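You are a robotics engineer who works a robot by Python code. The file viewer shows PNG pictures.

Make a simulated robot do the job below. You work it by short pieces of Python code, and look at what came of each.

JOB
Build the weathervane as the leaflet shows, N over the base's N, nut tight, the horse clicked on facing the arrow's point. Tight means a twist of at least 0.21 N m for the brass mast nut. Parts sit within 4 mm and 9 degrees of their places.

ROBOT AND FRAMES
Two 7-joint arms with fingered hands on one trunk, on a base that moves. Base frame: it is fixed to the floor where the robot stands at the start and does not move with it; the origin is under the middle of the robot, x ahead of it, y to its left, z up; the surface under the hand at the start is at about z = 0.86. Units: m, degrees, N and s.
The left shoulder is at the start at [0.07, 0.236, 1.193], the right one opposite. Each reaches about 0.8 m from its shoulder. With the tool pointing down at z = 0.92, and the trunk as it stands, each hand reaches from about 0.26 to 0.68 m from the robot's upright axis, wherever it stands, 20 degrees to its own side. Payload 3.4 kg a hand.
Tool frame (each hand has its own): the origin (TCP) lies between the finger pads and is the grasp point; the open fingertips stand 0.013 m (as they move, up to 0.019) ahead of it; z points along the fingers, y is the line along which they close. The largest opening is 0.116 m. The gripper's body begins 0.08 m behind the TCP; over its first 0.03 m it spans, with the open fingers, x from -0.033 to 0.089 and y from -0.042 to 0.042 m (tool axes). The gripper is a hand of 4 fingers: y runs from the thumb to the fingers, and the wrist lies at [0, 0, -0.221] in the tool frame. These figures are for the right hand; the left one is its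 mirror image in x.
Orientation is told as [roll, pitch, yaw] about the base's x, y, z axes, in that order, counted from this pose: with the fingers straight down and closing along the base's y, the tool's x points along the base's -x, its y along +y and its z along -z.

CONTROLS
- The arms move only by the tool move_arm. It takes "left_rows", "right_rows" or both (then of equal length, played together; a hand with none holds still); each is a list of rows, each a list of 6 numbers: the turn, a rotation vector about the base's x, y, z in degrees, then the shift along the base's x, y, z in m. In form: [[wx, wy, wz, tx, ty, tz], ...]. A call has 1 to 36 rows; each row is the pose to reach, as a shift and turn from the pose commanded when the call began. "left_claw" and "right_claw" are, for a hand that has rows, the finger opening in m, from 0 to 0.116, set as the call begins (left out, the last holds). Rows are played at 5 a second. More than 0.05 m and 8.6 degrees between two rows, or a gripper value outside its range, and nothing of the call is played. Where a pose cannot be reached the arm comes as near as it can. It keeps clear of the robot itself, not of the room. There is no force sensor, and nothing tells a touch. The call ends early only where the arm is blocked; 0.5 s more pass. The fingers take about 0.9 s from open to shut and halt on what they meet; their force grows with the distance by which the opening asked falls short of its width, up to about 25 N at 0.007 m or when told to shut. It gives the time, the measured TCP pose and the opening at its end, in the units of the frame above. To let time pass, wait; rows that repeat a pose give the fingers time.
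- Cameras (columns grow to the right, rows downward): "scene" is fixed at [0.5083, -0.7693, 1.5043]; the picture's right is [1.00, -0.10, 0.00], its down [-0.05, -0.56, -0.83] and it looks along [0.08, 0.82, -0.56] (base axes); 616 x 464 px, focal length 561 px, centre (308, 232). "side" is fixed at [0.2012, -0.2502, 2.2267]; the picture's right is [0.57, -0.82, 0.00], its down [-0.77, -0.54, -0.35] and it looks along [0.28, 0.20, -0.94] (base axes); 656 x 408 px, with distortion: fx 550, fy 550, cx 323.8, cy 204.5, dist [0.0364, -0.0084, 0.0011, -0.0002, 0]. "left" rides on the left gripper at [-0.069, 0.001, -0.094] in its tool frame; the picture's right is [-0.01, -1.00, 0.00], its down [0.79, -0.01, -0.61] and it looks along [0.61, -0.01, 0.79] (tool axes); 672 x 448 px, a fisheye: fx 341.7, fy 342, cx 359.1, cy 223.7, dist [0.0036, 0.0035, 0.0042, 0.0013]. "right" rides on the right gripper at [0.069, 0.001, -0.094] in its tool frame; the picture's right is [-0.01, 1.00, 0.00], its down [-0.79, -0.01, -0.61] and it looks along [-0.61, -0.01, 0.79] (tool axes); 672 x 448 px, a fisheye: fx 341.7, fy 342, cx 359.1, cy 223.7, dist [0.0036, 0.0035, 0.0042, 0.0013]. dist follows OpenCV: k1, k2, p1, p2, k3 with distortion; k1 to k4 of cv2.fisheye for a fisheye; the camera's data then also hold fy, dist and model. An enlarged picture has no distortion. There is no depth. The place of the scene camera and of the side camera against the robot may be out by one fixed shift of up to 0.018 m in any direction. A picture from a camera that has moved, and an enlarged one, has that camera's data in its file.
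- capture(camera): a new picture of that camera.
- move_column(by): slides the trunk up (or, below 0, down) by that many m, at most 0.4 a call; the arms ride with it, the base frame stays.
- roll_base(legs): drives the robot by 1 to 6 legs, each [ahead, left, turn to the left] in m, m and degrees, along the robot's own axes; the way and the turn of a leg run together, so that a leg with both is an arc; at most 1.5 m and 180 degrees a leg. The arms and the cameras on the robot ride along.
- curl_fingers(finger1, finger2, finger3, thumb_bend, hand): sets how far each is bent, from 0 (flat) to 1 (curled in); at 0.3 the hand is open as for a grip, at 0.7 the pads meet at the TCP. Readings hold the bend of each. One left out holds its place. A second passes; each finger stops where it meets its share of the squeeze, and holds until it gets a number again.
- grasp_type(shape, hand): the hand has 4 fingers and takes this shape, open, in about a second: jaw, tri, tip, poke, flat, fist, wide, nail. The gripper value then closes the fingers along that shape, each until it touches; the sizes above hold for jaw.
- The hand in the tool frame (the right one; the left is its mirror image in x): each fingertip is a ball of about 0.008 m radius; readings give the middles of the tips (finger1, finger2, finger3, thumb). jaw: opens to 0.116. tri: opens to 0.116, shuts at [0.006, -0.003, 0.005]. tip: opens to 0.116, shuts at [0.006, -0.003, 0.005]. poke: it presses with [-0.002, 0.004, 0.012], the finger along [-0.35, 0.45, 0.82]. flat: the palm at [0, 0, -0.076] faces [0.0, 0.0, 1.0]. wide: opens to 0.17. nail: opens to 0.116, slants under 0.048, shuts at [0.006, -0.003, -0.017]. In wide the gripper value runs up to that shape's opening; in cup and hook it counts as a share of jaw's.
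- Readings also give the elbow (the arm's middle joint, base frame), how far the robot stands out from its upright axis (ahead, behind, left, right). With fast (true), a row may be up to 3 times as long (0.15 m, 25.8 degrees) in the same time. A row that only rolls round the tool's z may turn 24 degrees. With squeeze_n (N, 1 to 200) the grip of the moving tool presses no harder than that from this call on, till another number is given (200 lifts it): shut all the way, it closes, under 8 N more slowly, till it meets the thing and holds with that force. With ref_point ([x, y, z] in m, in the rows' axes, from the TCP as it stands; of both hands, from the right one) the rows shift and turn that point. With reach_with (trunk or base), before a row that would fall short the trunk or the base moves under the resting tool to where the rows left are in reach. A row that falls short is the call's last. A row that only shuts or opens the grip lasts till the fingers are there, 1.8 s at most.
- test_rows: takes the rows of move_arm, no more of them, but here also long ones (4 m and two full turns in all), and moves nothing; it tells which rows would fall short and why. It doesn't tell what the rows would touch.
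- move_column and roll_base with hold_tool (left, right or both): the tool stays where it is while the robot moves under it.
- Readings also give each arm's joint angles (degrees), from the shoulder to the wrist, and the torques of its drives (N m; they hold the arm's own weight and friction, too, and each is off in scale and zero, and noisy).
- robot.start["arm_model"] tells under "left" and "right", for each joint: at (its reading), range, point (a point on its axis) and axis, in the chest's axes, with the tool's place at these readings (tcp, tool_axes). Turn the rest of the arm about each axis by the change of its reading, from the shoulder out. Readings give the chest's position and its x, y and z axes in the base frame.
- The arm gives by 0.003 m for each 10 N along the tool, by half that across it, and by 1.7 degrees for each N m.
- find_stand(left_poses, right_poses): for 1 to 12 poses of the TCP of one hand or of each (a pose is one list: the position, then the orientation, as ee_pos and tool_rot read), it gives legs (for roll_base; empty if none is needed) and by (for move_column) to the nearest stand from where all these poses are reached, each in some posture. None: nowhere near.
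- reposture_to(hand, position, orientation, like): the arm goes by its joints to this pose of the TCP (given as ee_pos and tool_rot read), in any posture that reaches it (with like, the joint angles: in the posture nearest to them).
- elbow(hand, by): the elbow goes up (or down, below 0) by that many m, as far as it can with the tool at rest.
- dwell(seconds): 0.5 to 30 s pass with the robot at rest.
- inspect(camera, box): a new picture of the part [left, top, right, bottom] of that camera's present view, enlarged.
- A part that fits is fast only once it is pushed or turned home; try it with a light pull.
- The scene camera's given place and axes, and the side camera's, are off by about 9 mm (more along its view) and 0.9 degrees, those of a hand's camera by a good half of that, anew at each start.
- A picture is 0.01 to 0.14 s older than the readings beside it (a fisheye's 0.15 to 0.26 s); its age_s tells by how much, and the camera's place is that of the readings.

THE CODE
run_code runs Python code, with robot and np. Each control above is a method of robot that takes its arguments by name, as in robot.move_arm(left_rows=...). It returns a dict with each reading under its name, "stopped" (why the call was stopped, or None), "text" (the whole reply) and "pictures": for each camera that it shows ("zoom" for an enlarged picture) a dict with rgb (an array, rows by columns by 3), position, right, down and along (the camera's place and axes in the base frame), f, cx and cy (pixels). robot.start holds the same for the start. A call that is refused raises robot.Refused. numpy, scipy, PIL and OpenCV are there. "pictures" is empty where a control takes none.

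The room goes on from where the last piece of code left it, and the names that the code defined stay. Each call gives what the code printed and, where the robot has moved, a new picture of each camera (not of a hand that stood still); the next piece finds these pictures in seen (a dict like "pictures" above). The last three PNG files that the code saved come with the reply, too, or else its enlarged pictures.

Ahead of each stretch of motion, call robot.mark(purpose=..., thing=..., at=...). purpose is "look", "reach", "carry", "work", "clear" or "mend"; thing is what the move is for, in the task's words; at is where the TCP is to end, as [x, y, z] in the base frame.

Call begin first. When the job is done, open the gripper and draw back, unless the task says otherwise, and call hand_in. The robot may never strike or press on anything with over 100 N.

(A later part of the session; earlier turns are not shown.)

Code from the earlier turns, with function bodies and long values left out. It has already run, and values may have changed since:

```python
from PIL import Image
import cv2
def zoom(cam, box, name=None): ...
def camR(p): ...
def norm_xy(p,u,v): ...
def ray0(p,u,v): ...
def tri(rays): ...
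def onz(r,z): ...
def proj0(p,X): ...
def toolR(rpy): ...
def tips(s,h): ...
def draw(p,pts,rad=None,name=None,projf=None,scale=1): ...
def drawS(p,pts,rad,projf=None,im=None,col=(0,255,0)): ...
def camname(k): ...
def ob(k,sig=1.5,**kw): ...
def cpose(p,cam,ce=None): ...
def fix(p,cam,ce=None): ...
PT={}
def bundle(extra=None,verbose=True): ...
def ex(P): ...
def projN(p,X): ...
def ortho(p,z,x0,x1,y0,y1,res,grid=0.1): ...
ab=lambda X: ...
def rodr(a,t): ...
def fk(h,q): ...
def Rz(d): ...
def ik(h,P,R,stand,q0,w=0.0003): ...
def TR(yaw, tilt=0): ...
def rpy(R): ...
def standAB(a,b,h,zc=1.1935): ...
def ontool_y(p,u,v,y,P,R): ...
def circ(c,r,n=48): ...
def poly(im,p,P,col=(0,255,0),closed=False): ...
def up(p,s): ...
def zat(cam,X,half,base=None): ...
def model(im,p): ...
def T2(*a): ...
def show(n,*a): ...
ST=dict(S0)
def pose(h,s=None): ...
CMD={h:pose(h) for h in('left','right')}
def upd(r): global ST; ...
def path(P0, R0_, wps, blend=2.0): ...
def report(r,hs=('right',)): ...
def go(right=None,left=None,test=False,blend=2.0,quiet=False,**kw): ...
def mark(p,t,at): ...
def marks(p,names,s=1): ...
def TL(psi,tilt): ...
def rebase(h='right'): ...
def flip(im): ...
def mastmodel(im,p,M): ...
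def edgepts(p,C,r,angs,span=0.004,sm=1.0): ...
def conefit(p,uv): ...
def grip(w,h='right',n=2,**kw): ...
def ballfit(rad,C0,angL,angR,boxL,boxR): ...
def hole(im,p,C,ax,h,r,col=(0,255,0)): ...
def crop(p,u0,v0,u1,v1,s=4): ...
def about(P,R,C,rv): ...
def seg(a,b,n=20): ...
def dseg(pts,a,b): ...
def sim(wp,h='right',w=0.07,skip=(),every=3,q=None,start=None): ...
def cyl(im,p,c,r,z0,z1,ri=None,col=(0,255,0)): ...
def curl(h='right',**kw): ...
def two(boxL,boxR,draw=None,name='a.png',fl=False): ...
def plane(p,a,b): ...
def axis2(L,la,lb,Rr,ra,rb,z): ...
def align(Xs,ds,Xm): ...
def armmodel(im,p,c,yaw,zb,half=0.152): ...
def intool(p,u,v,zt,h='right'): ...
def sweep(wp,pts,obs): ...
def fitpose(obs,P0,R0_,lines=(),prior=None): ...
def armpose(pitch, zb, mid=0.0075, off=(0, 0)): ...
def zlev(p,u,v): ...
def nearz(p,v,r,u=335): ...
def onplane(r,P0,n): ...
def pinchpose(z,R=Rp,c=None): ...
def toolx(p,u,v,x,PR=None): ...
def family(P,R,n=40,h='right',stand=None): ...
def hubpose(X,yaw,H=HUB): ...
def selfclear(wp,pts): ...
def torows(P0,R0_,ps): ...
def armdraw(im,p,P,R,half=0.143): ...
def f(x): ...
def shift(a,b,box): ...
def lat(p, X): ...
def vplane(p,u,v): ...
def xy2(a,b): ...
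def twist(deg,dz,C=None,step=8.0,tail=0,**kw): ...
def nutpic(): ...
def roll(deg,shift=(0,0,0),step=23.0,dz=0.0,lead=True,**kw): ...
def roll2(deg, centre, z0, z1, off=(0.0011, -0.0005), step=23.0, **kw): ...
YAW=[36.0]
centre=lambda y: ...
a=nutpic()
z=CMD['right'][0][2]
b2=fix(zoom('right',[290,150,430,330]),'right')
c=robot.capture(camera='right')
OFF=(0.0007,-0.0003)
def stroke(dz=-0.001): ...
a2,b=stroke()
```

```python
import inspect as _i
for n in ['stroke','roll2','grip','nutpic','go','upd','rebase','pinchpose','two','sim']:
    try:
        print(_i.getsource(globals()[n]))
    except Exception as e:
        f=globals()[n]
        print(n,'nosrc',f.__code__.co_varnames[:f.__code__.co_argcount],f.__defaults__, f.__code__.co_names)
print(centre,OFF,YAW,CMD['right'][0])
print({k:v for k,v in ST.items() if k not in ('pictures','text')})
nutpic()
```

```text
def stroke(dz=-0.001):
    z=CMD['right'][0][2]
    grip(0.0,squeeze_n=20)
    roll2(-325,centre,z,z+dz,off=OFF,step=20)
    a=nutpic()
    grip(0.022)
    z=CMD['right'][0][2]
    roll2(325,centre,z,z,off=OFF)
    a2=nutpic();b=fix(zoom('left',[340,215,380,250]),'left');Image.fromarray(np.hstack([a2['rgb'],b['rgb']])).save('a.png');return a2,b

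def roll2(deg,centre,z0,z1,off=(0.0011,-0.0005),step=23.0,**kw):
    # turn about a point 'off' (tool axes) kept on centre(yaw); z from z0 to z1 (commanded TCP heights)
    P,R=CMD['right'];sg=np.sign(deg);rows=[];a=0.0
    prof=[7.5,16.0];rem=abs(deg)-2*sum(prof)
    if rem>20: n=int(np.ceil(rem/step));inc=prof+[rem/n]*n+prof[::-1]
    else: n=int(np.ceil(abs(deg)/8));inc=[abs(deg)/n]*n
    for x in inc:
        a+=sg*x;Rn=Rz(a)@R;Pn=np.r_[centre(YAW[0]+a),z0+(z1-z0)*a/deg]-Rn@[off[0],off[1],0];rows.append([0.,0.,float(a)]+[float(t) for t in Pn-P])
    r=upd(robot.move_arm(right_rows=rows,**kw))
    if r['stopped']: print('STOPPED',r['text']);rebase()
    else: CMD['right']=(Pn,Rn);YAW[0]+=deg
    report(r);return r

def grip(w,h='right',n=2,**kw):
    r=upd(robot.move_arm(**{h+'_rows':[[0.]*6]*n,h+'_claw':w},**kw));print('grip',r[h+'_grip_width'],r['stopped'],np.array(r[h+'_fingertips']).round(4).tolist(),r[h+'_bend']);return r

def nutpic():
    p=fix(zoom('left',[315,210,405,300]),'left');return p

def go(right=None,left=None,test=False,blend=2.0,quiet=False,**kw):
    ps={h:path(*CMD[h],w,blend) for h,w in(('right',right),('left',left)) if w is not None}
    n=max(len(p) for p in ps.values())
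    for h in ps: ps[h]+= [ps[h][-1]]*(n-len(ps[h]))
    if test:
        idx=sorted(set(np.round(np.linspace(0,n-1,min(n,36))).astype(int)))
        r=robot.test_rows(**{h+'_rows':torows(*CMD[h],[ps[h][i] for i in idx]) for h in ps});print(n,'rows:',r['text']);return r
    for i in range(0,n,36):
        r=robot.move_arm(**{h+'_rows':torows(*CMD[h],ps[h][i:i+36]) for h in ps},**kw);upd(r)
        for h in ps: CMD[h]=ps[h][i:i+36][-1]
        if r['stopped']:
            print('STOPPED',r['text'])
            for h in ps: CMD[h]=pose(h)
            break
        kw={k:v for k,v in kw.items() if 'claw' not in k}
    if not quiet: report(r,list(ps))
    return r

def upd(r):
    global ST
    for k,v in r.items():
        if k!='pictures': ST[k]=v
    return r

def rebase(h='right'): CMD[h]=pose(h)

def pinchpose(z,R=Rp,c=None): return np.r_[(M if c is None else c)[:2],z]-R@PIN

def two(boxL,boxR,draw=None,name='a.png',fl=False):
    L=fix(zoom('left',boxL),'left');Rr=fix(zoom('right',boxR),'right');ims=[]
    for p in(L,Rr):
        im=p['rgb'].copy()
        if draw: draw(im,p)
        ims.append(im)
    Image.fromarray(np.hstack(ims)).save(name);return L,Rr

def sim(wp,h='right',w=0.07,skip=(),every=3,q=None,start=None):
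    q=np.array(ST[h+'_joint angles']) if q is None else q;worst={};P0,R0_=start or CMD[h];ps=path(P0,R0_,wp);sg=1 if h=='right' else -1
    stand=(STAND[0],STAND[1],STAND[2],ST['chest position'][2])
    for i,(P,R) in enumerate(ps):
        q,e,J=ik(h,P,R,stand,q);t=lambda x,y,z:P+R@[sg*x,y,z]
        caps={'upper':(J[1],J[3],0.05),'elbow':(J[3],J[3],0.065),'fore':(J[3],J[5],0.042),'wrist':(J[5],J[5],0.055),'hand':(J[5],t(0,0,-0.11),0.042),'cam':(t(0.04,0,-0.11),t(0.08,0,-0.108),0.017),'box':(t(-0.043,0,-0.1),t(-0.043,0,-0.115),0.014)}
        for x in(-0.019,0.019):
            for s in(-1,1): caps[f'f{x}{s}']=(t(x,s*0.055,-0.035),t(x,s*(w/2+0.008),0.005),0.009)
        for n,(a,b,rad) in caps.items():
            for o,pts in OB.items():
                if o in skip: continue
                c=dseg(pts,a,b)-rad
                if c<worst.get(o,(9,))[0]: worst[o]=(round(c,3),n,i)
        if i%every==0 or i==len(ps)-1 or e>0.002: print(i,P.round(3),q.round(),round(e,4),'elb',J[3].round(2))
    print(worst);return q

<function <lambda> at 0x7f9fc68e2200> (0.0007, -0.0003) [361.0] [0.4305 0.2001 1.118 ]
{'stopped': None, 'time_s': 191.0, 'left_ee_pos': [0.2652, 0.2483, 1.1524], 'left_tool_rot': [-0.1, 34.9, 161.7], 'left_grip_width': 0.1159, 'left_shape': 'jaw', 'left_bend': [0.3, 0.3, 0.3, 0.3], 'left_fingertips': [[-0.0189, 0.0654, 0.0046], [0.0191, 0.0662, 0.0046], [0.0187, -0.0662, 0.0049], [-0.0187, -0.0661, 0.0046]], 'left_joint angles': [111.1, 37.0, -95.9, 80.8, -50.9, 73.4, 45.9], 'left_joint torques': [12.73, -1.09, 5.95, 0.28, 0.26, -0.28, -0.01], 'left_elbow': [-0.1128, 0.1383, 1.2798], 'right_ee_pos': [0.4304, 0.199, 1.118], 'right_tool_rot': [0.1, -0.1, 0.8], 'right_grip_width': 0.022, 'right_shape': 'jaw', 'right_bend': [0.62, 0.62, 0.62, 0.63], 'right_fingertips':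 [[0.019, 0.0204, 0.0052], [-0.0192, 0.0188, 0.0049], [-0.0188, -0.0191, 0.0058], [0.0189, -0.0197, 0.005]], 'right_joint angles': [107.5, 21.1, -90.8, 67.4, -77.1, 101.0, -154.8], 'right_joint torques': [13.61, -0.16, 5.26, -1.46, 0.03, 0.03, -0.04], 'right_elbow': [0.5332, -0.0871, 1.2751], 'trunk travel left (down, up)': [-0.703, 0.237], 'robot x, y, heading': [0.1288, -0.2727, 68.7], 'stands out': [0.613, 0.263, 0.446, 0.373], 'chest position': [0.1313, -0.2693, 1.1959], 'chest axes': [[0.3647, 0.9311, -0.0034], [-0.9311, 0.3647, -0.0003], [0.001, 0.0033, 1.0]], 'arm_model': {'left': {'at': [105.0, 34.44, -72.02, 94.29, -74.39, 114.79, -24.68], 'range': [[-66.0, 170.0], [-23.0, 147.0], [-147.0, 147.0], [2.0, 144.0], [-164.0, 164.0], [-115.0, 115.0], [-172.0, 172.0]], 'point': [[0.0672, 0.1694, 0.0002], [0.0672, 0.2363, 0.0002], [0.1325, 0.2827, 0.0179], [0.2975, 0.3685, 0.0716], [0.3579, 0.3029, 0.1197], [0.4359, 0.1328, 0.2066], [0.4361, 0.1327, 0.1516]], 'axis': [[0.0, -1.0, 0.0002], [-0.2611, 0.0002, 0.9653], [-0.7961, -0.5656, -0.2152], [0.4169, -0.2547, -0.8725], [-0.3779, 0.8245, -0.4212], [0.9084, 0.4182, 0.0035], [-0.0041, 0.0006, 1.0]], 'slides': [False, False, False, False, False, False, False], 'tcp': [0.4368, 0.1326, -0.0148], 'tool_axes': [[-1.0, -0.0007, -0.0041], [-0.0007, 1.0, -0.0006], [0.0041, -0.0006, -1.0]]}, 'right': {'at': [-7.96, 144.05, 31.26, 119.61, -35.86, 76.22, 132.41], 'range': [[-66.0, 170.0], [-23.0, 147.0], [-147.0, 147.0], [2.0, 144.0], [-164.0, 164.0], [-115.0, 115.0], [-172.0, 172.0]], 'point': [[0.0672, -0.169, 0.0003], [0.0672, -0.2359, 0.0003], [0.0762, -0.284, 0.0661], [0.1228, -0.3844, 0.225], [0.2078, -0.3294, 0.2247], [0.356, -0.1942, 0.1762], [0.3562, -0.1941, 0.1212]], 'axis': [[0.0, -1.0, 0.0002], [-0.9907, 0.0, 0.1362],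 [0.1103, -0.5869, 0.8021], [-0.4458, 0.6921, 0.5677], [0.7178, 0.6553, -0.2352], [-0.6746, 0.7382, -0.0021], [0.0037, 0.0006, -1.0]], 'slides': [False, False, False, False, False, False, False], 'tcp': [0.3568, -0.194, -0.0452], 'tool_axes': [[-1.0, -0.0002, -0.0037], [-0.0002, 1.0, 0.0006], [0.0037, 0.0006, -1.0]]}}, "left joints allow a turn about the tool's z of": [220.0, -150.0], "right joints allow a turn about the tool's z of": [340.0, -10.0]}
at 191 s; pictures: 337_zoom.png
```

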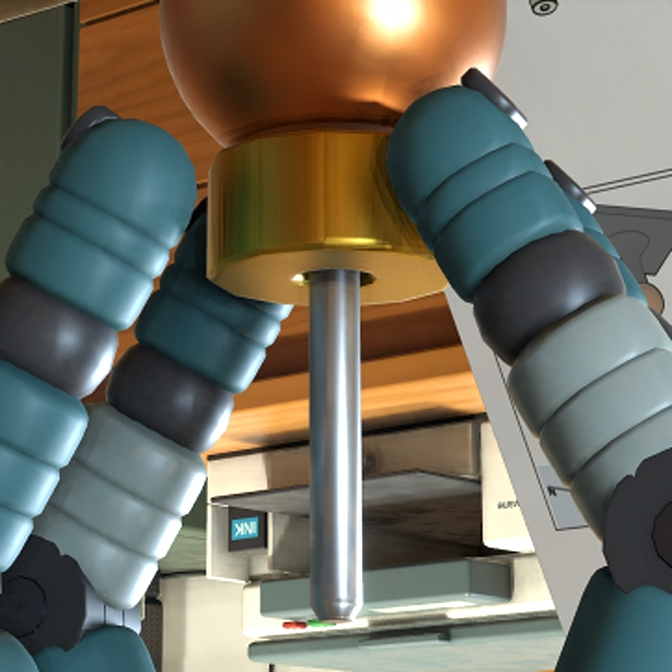

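```python
z=CMD['right'][0][2]
grip(0.0,squeeze_n=22)
r=roll2(-260,centre,z,z-0.0007,off=OFF,step=20)
print(r['right_joint torques'],r['right_joint angles'],r['right_tool_rot'],YAW)
a=nutpic()
```

```text
grip 0.0022 None [[0.0199, 0.0044, 0.0014], [-0.0192, 0.0003, 0.0012], [-0.0186, -0.0062, 0.0026], [0.02, -0.0009, 0.0]] [0.72, 0.74, 0.71, 0.79]
t 197.1 stopped: None chest [0.131, -0.2691, 1.1979]
right [0.4282, 0.1977, 1.118] [0.6, 0.0, 100.9] grip 0.0002 | err mm [-1.2 -2.7  0.7] q [120.3, 18.5, -112.9, 67.4, -58.8, 90.4, 100.9] tq [17.71, 1.68, 5.83, -5.36, -0.71, -0.19, 0.05]
[17.71, 1.68, 5.83, -5.36, -0.71, -0.19, 0.05] [120.3, 18.5, -112.9, 67.4, -58.8, 90.4, 100.9] [0.6, 0.0, 100.9] [101.0]
at 197 s; pictures: scene, right, side, 340_zoom.png
```

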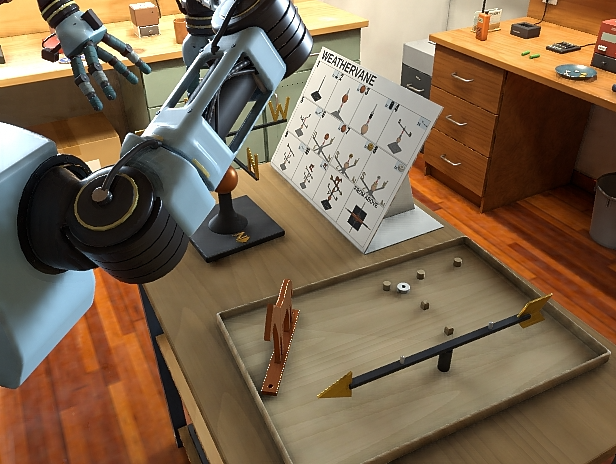

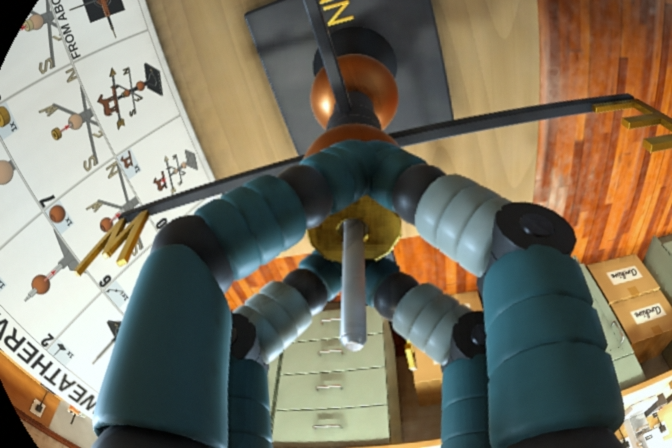

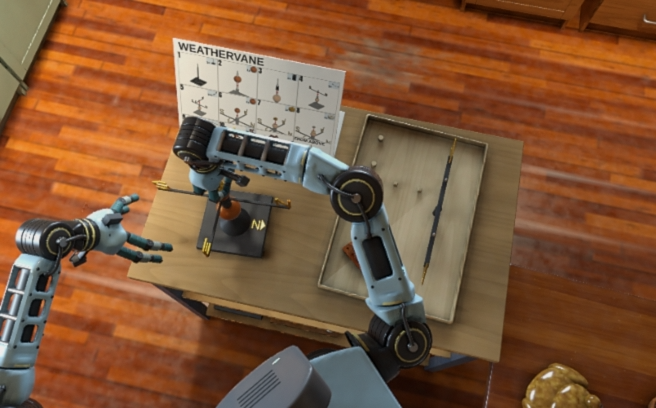

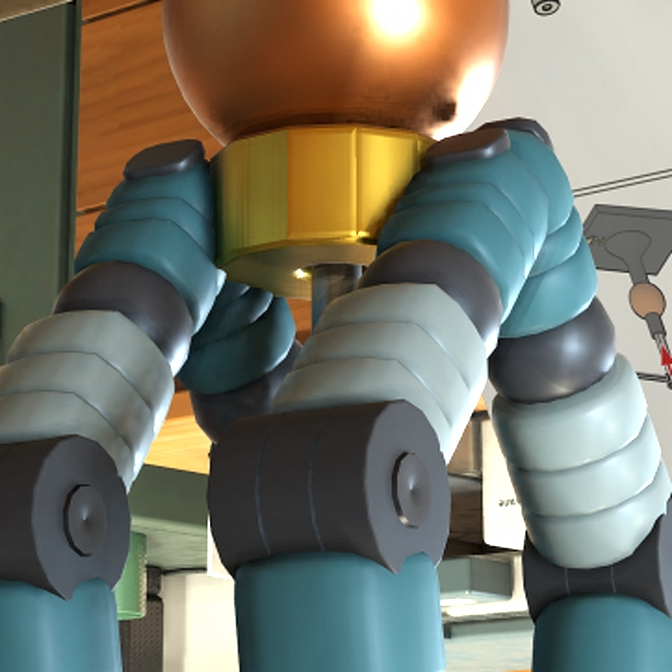

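```python
def turn(deg,dz=0.0):
    z=CMD['right'][0][2]
    r=roll2(deg,centre,z,z+dz,off=OFF,step=20)
    print('  j7 tq',r['right_joint torques'][6],'yaw meas',r['right_tool_rot'][2],'cmd',YAW[0],np.array(r['right_fingertips']).round(4).tolist())
    return r
r=turn(-32);a=nutpic()
if abs(r['right_joint torques'][6])<0.17:
    r=turn(-33)
b=nutpic()
Image.fromarray(np.hstack([a['rgb'],b['rgb']])).save('a.png')
```

```text
t 198.5 stopped: None chest [0.1309, -0.2693, 1.1979]
right [0.4286, 0.2003, 1.1173] [0.1, 0.2, 68.7] grip 0.0002 | err mm [-1.2 -0.3 -0. ] q [122.1, 17.5, -116.2, 67.2, -56.1, 88.9, 132.2] tq [17.75, 1.8, 5.66, -5.89, -0.77, -0.26, 0.04]
  j7 tq 0.04 yaw meas 68.7 cmd 69.0 [[0.0191, 0.0046, 0.004], [-0.0192, 0.0003, 0.0012], [-0.0189, -0.0062, 0.0045], [0.0203, -0.0004, 0.0013]]
t 200.1 stopped: None chest [0.131, -0.2687, 1.1979]
right [0.4294, 0.2006, 1.1181] [0.0, 0.2, 35.9] grip 0.0002 | err mm [-0.8  0.1  0.8] q [124.2, 16.6, -119.8, 67.3, -52.9, 87.3, 163.8] tq [17.51, 2.32, 5.56, -5.32, -0.51, 0.04, 0.05]
  j7 tq 0.05 yaw meas 35.9 cmd 36.0 [[0.0191, 0.0046, 0.004], [-0.0192, 0.0003, 0.0012], [-0.0189, -0.0062, 0.0045], [0.0197, -0.0009, 0.0011]]
at 200 s; pictures: scene, right, side, a.png
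```

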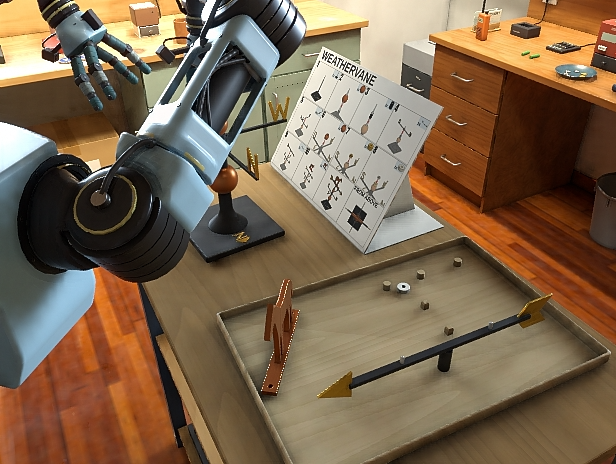

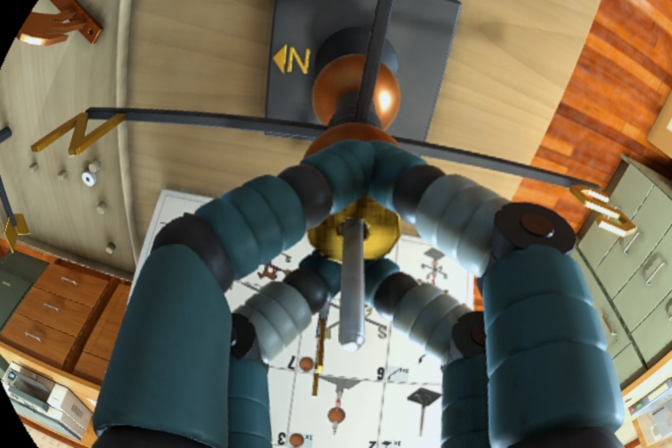

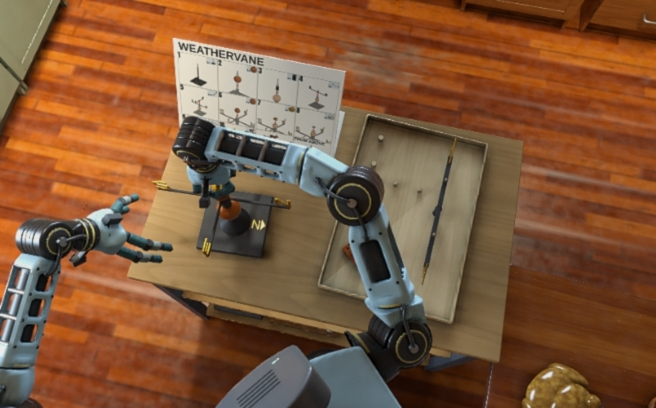

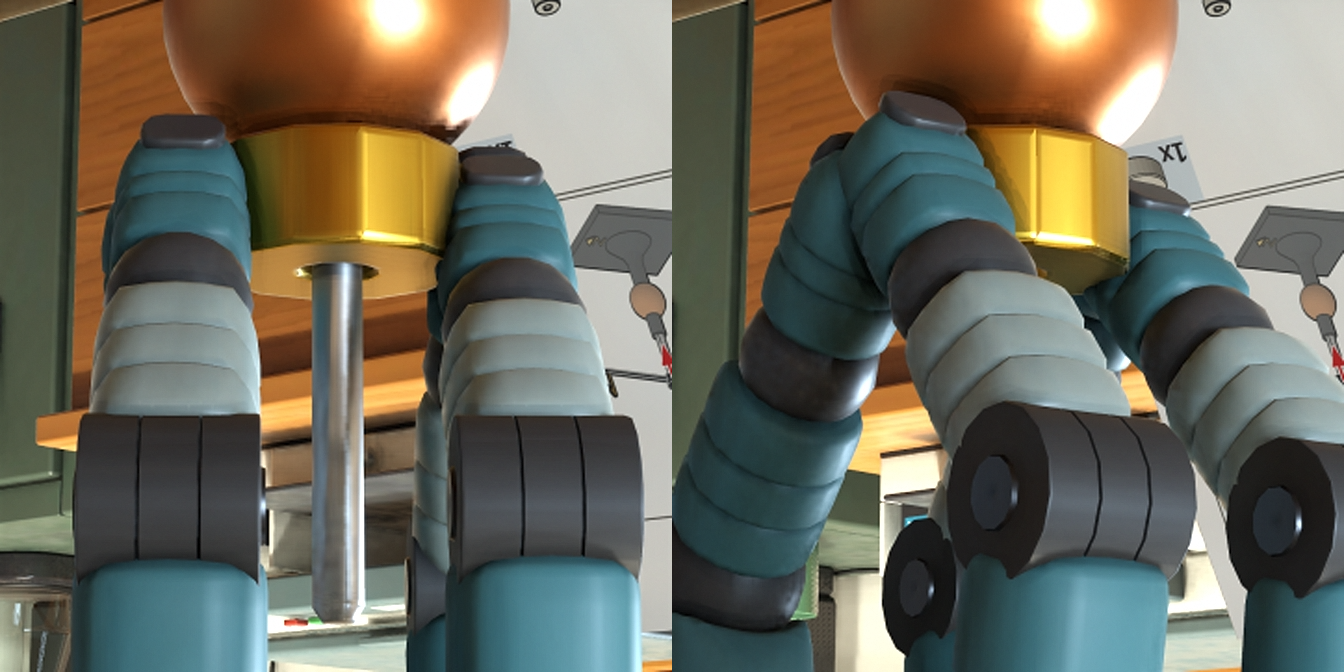

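```python
import os,glob
fs=sorted(glob.glob('*_zoom.png')+glob.glob('/*/*_zoom.png')+glob.glob('**/*_zoom.png',recursive=True))[-8:]
print(fs)
ims=[a['rgb'],b['rgb']]
try:
    f=[x for x in fs if '340_' in x][0];ims=[np.array(Image.open(f).convert('RGB'))]+ims
    f=[x for x in fs if '337_' in x][0];ims=[np.array(Image.open(f).convert('RGB'))]+ims
except Exception as e: print(e)
out=np.vstack([cv2.resize(im[110:310,190:480],None,fx=2,fy=1.5,interpolation=cv2.INTER_CUBIC) for im in ims])
Image.fromarray(out).save('a.png')
```

```text
['pics/327_zoom.png', 'pics/331_zoom.png', 'pics/334_zoom.png', 'pics/335_zoom.png', 'pics/337_zoom.png', 'pics/340_zoom.png', 'pics/343_zoom.png', 'pics/345_zoom.png']
at 200 s; pictures: a.png
```

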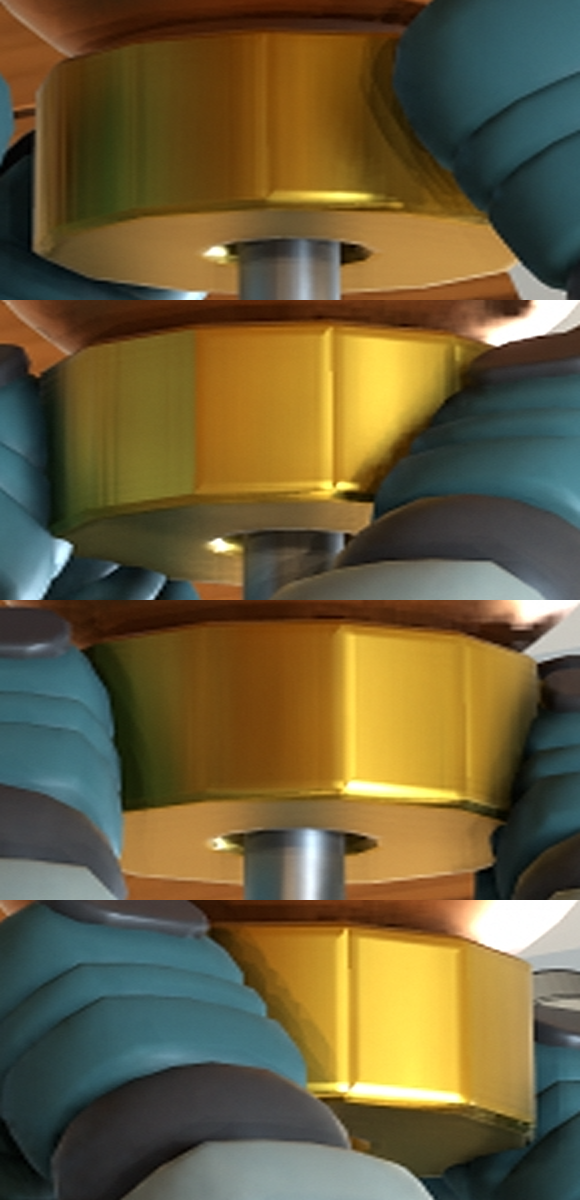

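```python
grip(0.022)
z=CMD['right'][0][2]
roll2(285,centre,z,1.1172,off=OFF)
a0=nutpic()
grip(0.0,squeeze_n=24)
log=[];pics=[nutpic()['rgb']]
for i in range(10):
    r=turn(-23);t=r['right_joint torques'][6];log.append((YAW[0],t));pics.append(nutpic()['rgb'])
    if abs(t)>0.14 or r['stopped']: break
print(log)
tile=[cv2.resize(im[110:310,190:480],None,fx=1.3,fy=1.3,interpolation=cv2.INTER_CUBIC) for im in [a0['rgb']]+pics]
while len(tile)%3: tile.append(tile[0]*0)
Image.fromarray(np.vstack([np.hstack(tile[i:i+3]) for i in range(0,len(tile),3)])).save('a.png')
```

```text
grip 0.0211 None [[0.0191, 0.0181, 0.0051], [-0.0192, 0.0182, 0.0047], [-0.0192, -0.0191, 0.0055], [0.0179, -0.0186, 0.0057]] [0.62, 0.62, 0.62, 0.63]
t 205.7 stopped: None chest [0.1311, -0.2695, 1.1984]
right [0.4302, 0.1991, 1.1184] [-0.1, -0.3, -39.2] grip 0.0211 | err mm [-0.3 -0.5  1.2] q [108.7, 20.8, -93.3, 67.1, -75.2, 99.9, -115.2] tq [13.43, 0.29, 5.43, -1.59, 0.02, 0.03, -0.03]
grip 0.0007 None [[0.0185, 0.0059, 0.0026], [-0.0183, 0.0027, 0.0027], [-0.0195, -0.007, 0.0026], [0.021, -0.0011, 0.0006]] [0.71, 0.73, 0.71, 0.76]
t 209.1 stopped: None chest [0.1316, -0.2688, 1.1979]
right [0.4298, 0.199, 1.1166] [-0.1, 0.0, -62.1] grip 0.0002 | err mm [-0.6 -0.3 -0.6] q [109.2, 21.2, -94.1, 67.9, -74.6, 99.2, -92.0] tq [16.19, 0.37, 7.05, -1.48, 0.17, -0.4, 0.06]
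  j7 tq 0.06 yaw meas -62.1 cmd 298.0 [[0.0185, 0.0059, 0.0026], [-0.0191, -0.0001, 0.0012], [-0.0191, -0.0061, 0.003], [0.0205, 0.0005, 0.0016]]
t 210.3 stopped: None chest [0.1311, -0.2682, 1.1946]
right [0.4297, 0.1987, 1.1167] [-0.1, 0.0, -84.8] grip 0.0001 | err mm [-0.5 -0.4 -0.5] q [111.8, 21.0, -97.7, 67.7, -71.3, 97.7, -69.9] tq [17.5, 0.08, 7.25, -2.0, 0.25, -0.33, 0.05]
  j7 tq 0.05 yaw meas -84.8 cmd 275.0 [[0.0185, 0.0059, 0.0026], [-0.0191, -0.0001, 0.0012], [-0.0191, -0.0061, 0.003], [0.0205, 0.0005, 0.0016]]
t 211.4 stopped: None chest [0.1313, -0.2685, 1.1949]
right [0.4295, 0.1985, 1.1166] [0.1, -0.1, -108.1] grip 0.0001 | err mm [-0.4 -0.5 -0.6] q [112.5, 20.5, -99.0, 67.3, -70.4, 97.3, -46.9] tq [17.84, -0.19, 7.45, -3.04, -0.17, -0.8, 0.04]
  j7 tq 0.04 yaw meas -108.1 cmd 252.0 [[0.0191, 0.0062, 0.0042], [-0.0191, -0.0001, 0.0012], [-0.0191, -0.0061, 0.003], [0.0205, 0.0005, 0.0016]]
t 212.6 stopped: None chest [0.1312, -0.2686, 1.1949]
right [0.4297, 0.1978, 1.1169] [0.3, -0.4, -130.9] grip 0.0001 | err mm [ 0.1 -1.3 -0.3] q [113.2, 20.3, -100.3, 67.1, -69.3, 96.8, -24.4] tq [17.66, -0.01, 7.41, -3.26, -0.2, -0.83, 0.06]
  j7 tq 0.06 yaw meas -130.9 cmd 229.0 [[0.0191, 0.0062, 0.0042], [-0.0191, -0.0001, 0.0012], [-0.0191, -0.0061, 0.003], [0.0205, 0.0005, 0.0016]]
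t 213.8 stopped: None chest [0.1313, -0.2684, 1.1949]
right [0.4293, 0.1978, 1.1169] [0.1, -0.1, -154.1] grip 0.0001 | err mm [-0.  -1.4 -0.3] q [114.0, 20.3, -101.6, 67.5, -68.2, 96.0, -1.1] tq [17.74, 0.65, 7.35, -3.21, -0.18, -0.76, 0.05]
  j7 tq 0.05 yaw meas -154.1 cmd 206.0 [[0.0191, 0.0062, 0.0042], [-0.0191, -0.0001, 0.0012], [-0.0191, -0.0061, 0.003], [0.0205, 0.0005, 0.0016]]
t 215.1 stopped: None chest [0.1317, -0.2691, 1.1973]
right [0.4293, 0.1981, 1.1165] [-0.1, -0.1, -177.3] grip 0.0001 | err mm [ 0.2 -1.4 -0.7] q [115.6, 20.1, -104.5, 67.8, -66.1, 94.3, 21.5] tq [17.04, 0.22, 7.33, -3.76, -0.08, -0.7, -0.01]
  j7 tq -0.01 yaw meas -177.3 cmd 183.0 [[0.0191, 0.0062, 0.0042], [-0.0191, -0.0001, 0.0012], [-0.0191, -0.0061, 0.003], [0.0205, 0.0005, 0.0016]]
t 216.3 stopped: None chest [0.1315, -0.2692, 1.1973]
right [0.4291, 0.1984, 1.1164] [-0.1, -0.1, 159.7] grip 0.0001 | err mm [ 0.1 -1.4 -0.8] q [116.5, 19.8, -106.1, 67.8, -64.7, 93.4, 44.0] tq [16.79, 0.24, 7.14, -3.9, -0.12, -0.77, 0.05]
  j7 tq 0.05 yaw meas 159.7 cmd 160.0 [[0.0191, 0.0062, 0.0042], [-0.0191, -0.0001, 0.0012], [-0.0191, -0.0061, 0.003], [0.0205, 0.0005, 0.0016]]
t 217.4 stopped: None chest [0.1309, -0.2692, 1.1965]
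right [0.4292, 0.1977, 1.1176] [0.3, 0.0, 137.3] grip 0.0001 | err mm [ 0.1 -2.4  0.4] q [117.4, 19.4, -107.9, 67.3, -63.1, 92.8, 65.9] tq [17.57, 1.24, 6.87, -4.64, -0.39, -0.52, 0.08]
  j7 tq 0.08 yaw meas 137.3 cmd 137.0 [[0.0191, 0.0062, 0.0042], [-0.0191, -0.0001, 0.0012], [-0.0191, -0.0061, 0.003], [0.0205, 0.0005, 0.0016]]
t 218.5 stopped: None chest [0.1309, -0.2693, 1.1965]
right [0.4292, 0.1981, 1.1176] [0.4, -0.2, 114.0] grip 0.0001 | err mm [-0.  -2.2  0.4] q [118.5, 19.1, -109.8, 67.4, -61.5, 91.8, 88.6] tq [17.34, 1.21, 6.85, -4.63, -0.61, -0.91, 0.13]
  j7 tq 0.13 yaw meas 114.0 cmd 114.0 [[0.0191, 0.0062, 0.0042], [-0.0191, -0.0001, 0.0012], [-0.0191, -0.0061, 0.003], [0.0205, 0.002, 0.0006]]
t 219.7 stopped: None chest [0.1317, -0.2699, 1.1963]
right [0.4295, 0.1992, 1.1176] [0.1, 0.4, 91.1] grip 0.0001 | err mm [ 0.  -1.3  0.4] q [120.9, 17.9, -113.9, 66.9, -58.0, 90.2, 110.4] tq [17.3, 1.27, 6.48, -5.19, -0.49, -0.67, 0.2]
  j7 tq 0.2 yaw meas 91.1 cmd 91.0 [[0.0191, 0.0062, 0.0042], [-0.019, 0.0011, 0.0025], [-0.019, -0.0051, 0.0031], [0.0204, 0.0009, 0.0001]]
[(298.0, 0.06), (275.0, 0.05), (252.0, 0.04), (229.0, 0.06), (206.0, 0.05), (183.0, -0.01), (160.0, 0.05), (137.0, 0.08), (114.0, 0.13), (91.0, 0.2)]
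at 220 s; pictures: scene, right, side, a.png
```

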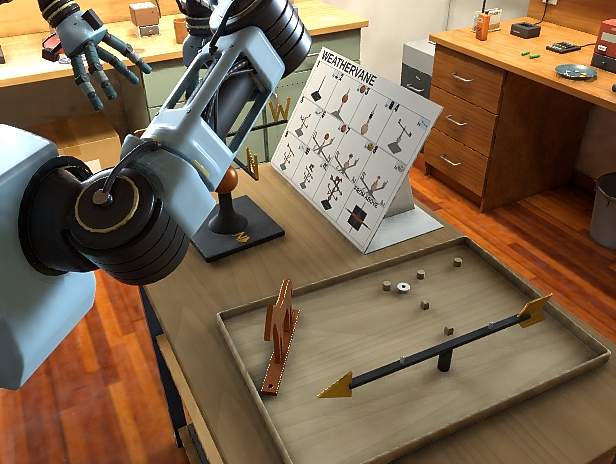

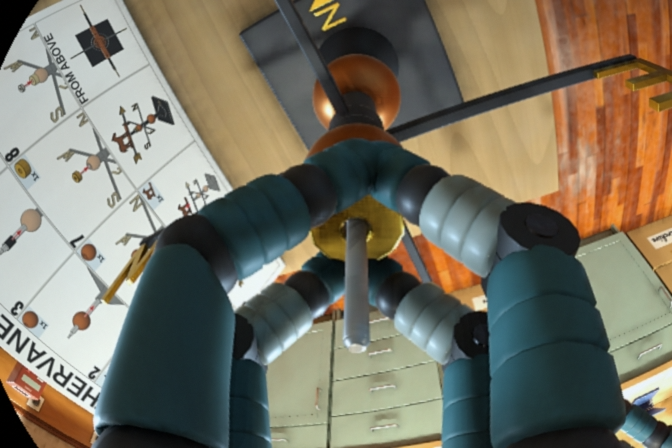

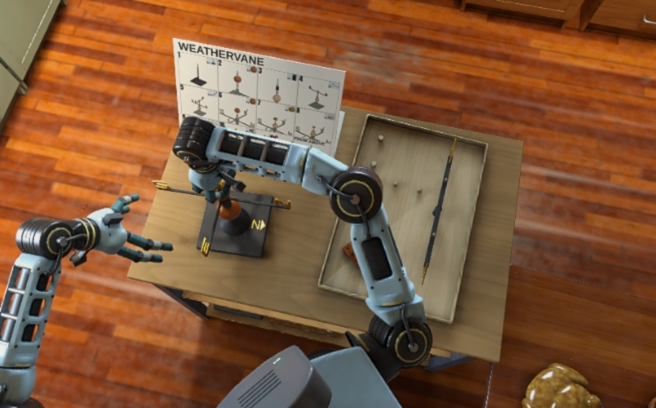

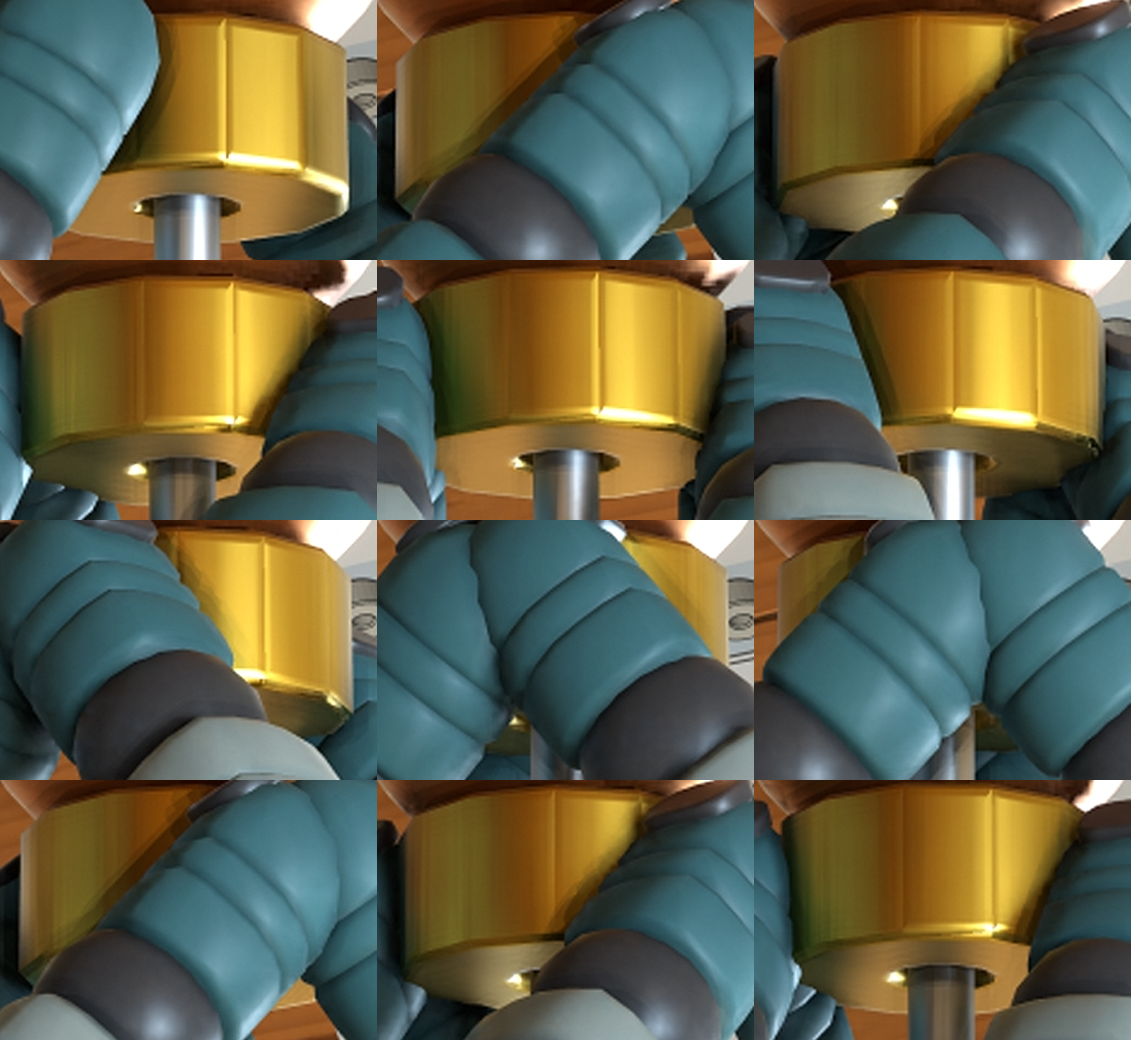

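```python
s0=robot.capture(camera='scene')['pictures']['scene']['rgb']
pics=[nutpic()['rgb']]
for d in(-26,-26):
    r=turn(d);t=r['right_joint torques'][6];log.append((YAW[0],t));pics.append(nutpic()['rgb'])
    if abs(t)>0.36 or r['stopped']: break
print(log)
s1=robot.capture(camera='scene')['pictures']['scene']['rgb']
tile=[cv2.resize(im[110:310,190:480],None,fx=1.3,fy=1.3,interpolation=cv2.INTER_CUBIC) for im in pics]
top=np.hstack(tile)
bot=np.hstack([cv2.resize(s[90:280,170:310],None,fx=3,fy=3,interpolation=cv2.INTER_CUBIC) for s in(s0,s1)])
W=max(top.shape[1],bot.shape[1]);pad=lambda x:np.pad(x,((0,0),(0,W-x.shape[1]),(0,0)))
Image.fromarray(np.vstack([pad(top),pad(bot)])).save('a.png')
```

```text
t 221.1 stopped: None chest [0.1317, -0.2703, 1.1963]
right [0.4307, 0.1984, 1.1177] [0.1, -0.1, 65.2] grip 0.0001 | err mm [ 0.9 -2.2  0.5] q [122.5, 17.5, -116.6, 67.2, -55.9, 88.8, 135.5] tq [16.11, 0.55, 5.8, -4.91, -0.13, -0.55, 0.3]
  j7 tq 0.3 yaw meas 65.2 cmd 65.0 [[0.0191, 0.005, 0.0029], [-0.0194, 0.0037, 0.004], [-0.0204, -0.0011, 0.0005], [0.0212, -0.0002, 0.0011]]
t 222.5 stopped: None chest [0.1315, -0.2703, 1.1963]
right [0.429, 0.2008, 1.1185] [0.1, 0.1, 39.5] grip 0.0001 | err mm [-1.2  0.3  1.3] q [124.0, 16.4, -119.4, 66.7, -53.2, 87.9, 160.2] tq [14.45, 0.73, 4.6, -4.89, -0.14, -0.41, 0.49]
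  j7 tq 0.49 yaw meas 39.5 cmd 39.0 [[0.0191, 0.005, 0.0029], [-0.0189, 0.0052, 0.0042], [-0.019, 0.0005, 0.0002], [0.02, -0.0003, -0.0001]]
[(298.0, 0.06), (275.0, 0.05), (252.0, 0.04), (229.0, 0.06), (206.0, 0.05), (183.0, -0.01), (160.0, 0.05), (137.0, 0.08), (114.0, 0.13), (91.0, 0.2), (65.0, 0.3), (39.0, 0.49)]
at 222 s; pictures: scene, right, side, a.png
```

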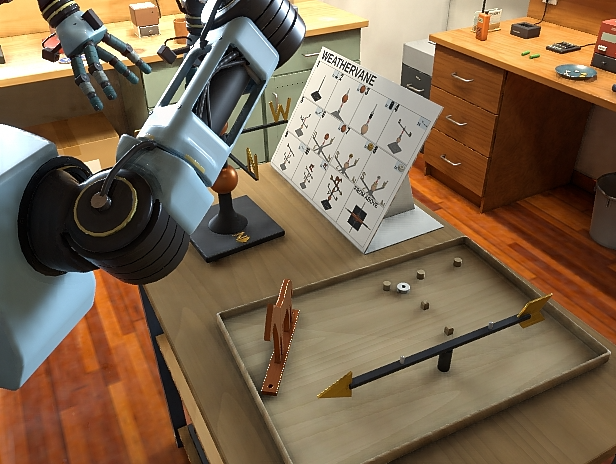

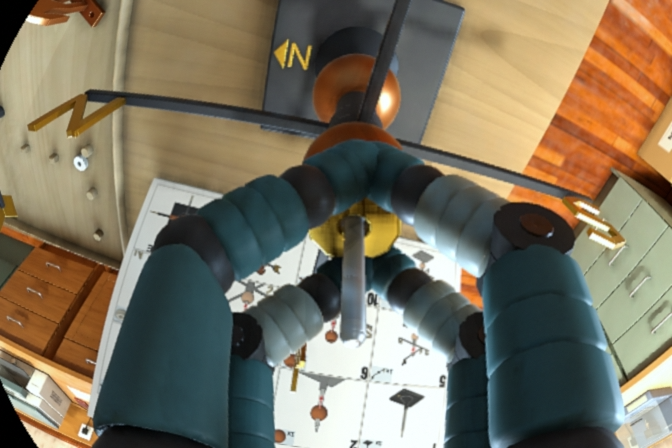

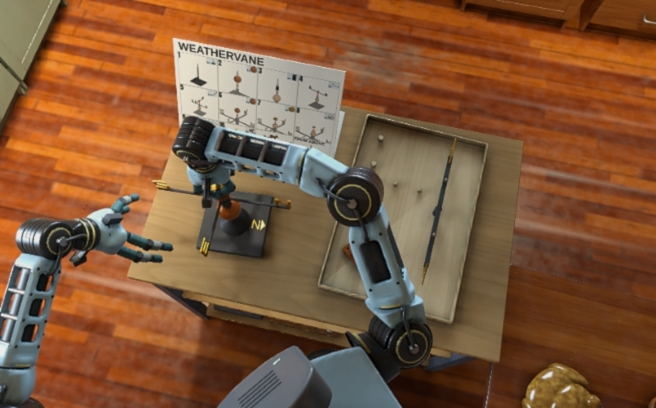

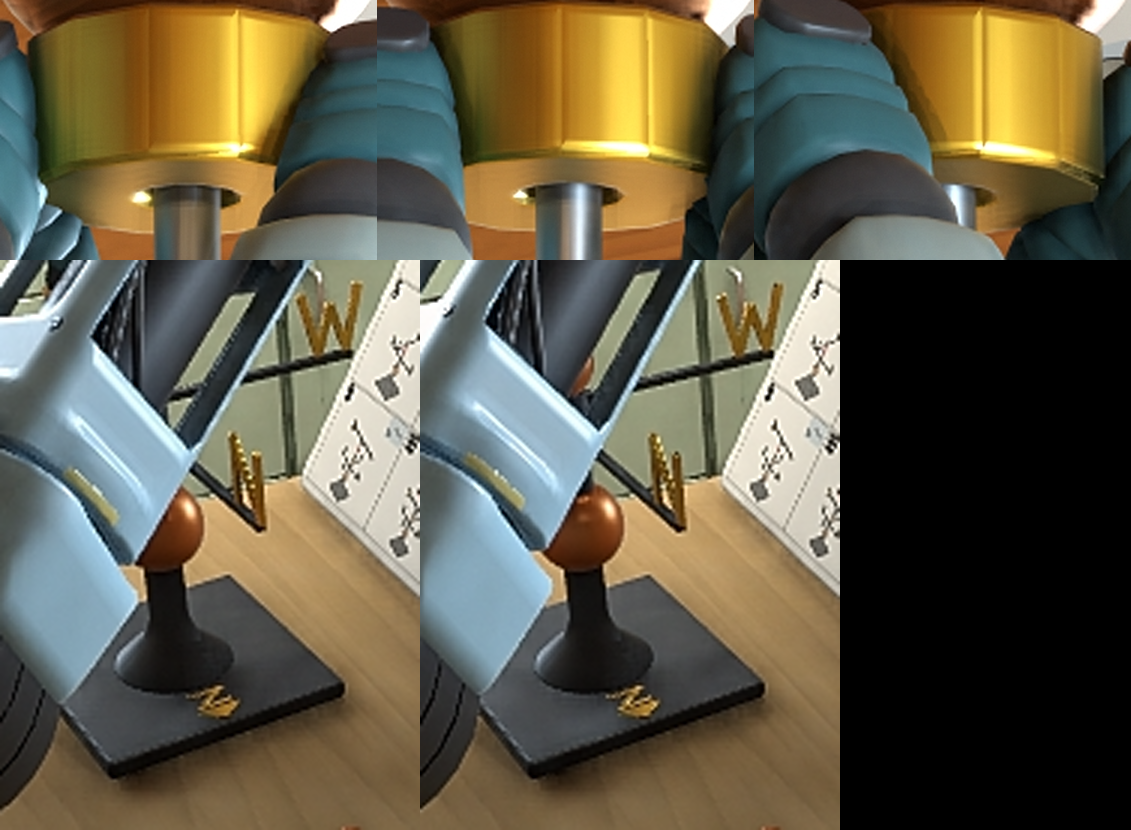

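```python
W0=np.r_[PT['washer'][:2],0.8725]
ims=[]
for cam,h in(('scene',40),('side',32),('right',32)):
    p=fix(robot.capture(camera=cam)['pictures'][cam],cam)
    try:
        uv=np.array(projN(p,W0[None]))[0] if cam!='right' else np.array([82,163])
    except Exception as e:
        print(e);uv={'scene':np.array([404,288]),'side':np.array([385,188])}[cam]
    print(cam,uv)
    q=fix(zoom(cam,[int(uv[0]-h),int(uv[1]-h),int(uv[0]+h),int(uv[1]+h)]),cam);ims.append(cv2.resize(q['rgb'],(500,500)))
Image.fromarray(np.hstack(ims)).save('a.png')
```

```text
scene [403.4557 286.416 ]
side [375.1463 180.8677]
right [ 82 163]
at 222 s; pictures: a.png
```

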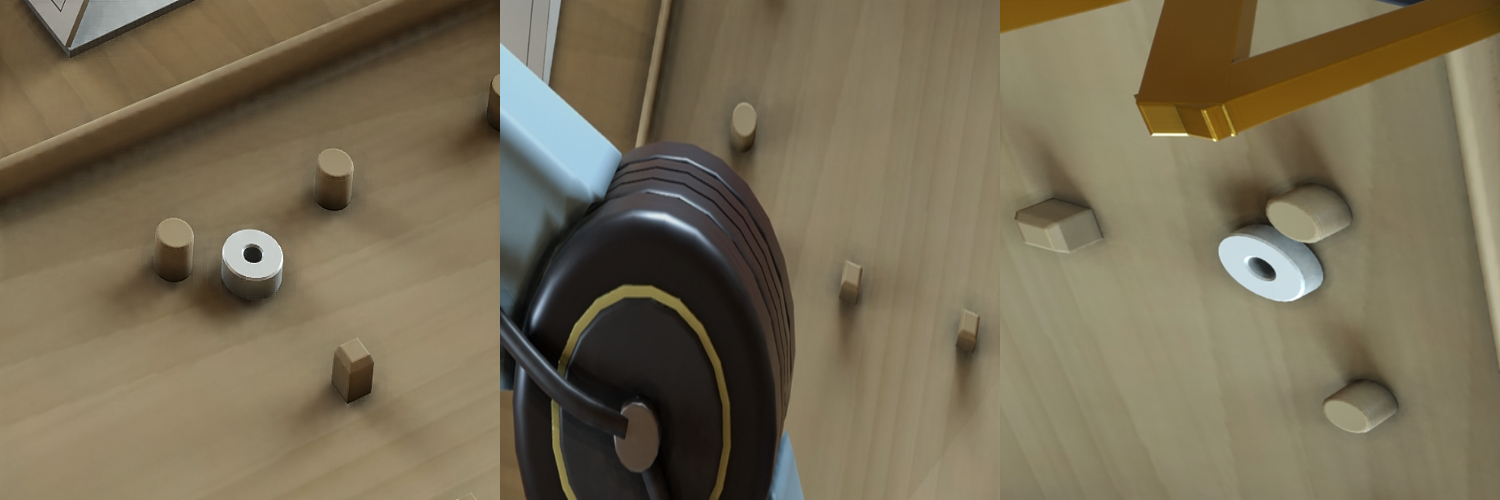

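```python
A=fix(zoom('scene',[378,268,422,312]),'scene');B=fix(zoom('right',[60,138,104,182]),'right')
print(A['rgb'].shape,B['rgb'].shape)
Image.fromarray(np.hstack([cv2.resize(A['rgb'],(672,672),interpolation=cv2.INTER_CUBIC),B['rgb']])).save('a.png')
```

```text
(464, 616, 3) (672, 672, 3)
at 222 s; pictures: a.png
```

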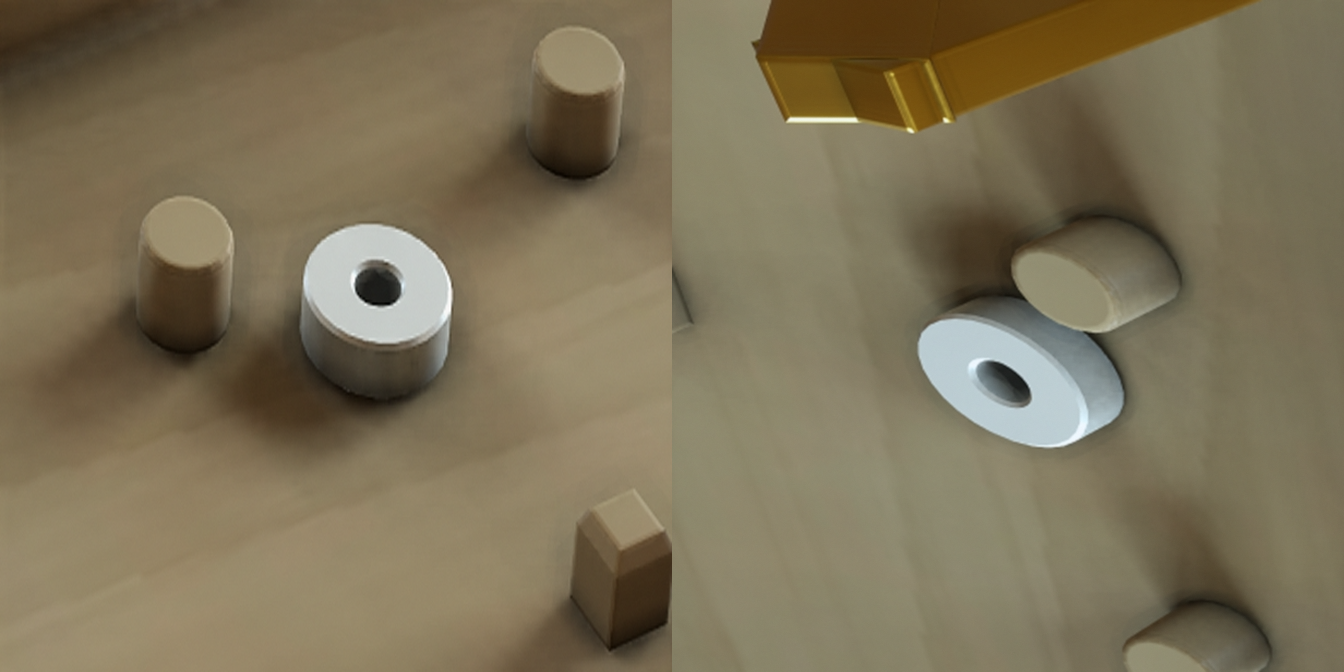

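```python
sc=lambda x,y:(x*616/672,y*464/672)
X,e=tri([ray0(A,*sc(377,284)),ray0(B,326,382)]);print('washer top',X,e)
X2,e=tri([ray0(A,*sc(185,232)),ray0(B,390,288)]);print('dow2 top',X2,e)
imA=A['rgb'].copy();imB=B['rgb'].copy()
for im,p,uv in((imA,A,sc(377,284)),(imB,B,(326,382))):
    c=onz(ray0(p,*uv),X[2]);cyl(im,p,c,0.011,X[2]-0.008,X[2],0.0035)
for im,p,uv in((imA,A,sc(185,232)),(imB,B,(390,288))):
    c=onz(ray0(p,*uv),X2[2]);cyl(im,p,c,0.007,X2[2]-0.012,X2[2])
Image.fromarray(np.hstack([np.pad(imA,((0,208),(0,0),(0,0))),imB])).save('a.png')
```

```text
washer top [ 0.7317 -0.0407  0.8761] [0.0009519352763753179, 0.0009519352763752172]
dow2 top [ 0.7042 -0.033   0.8799] [0.0009902435709970858, 0.0009902435709971]
at 222 s; pictures: a.png
```

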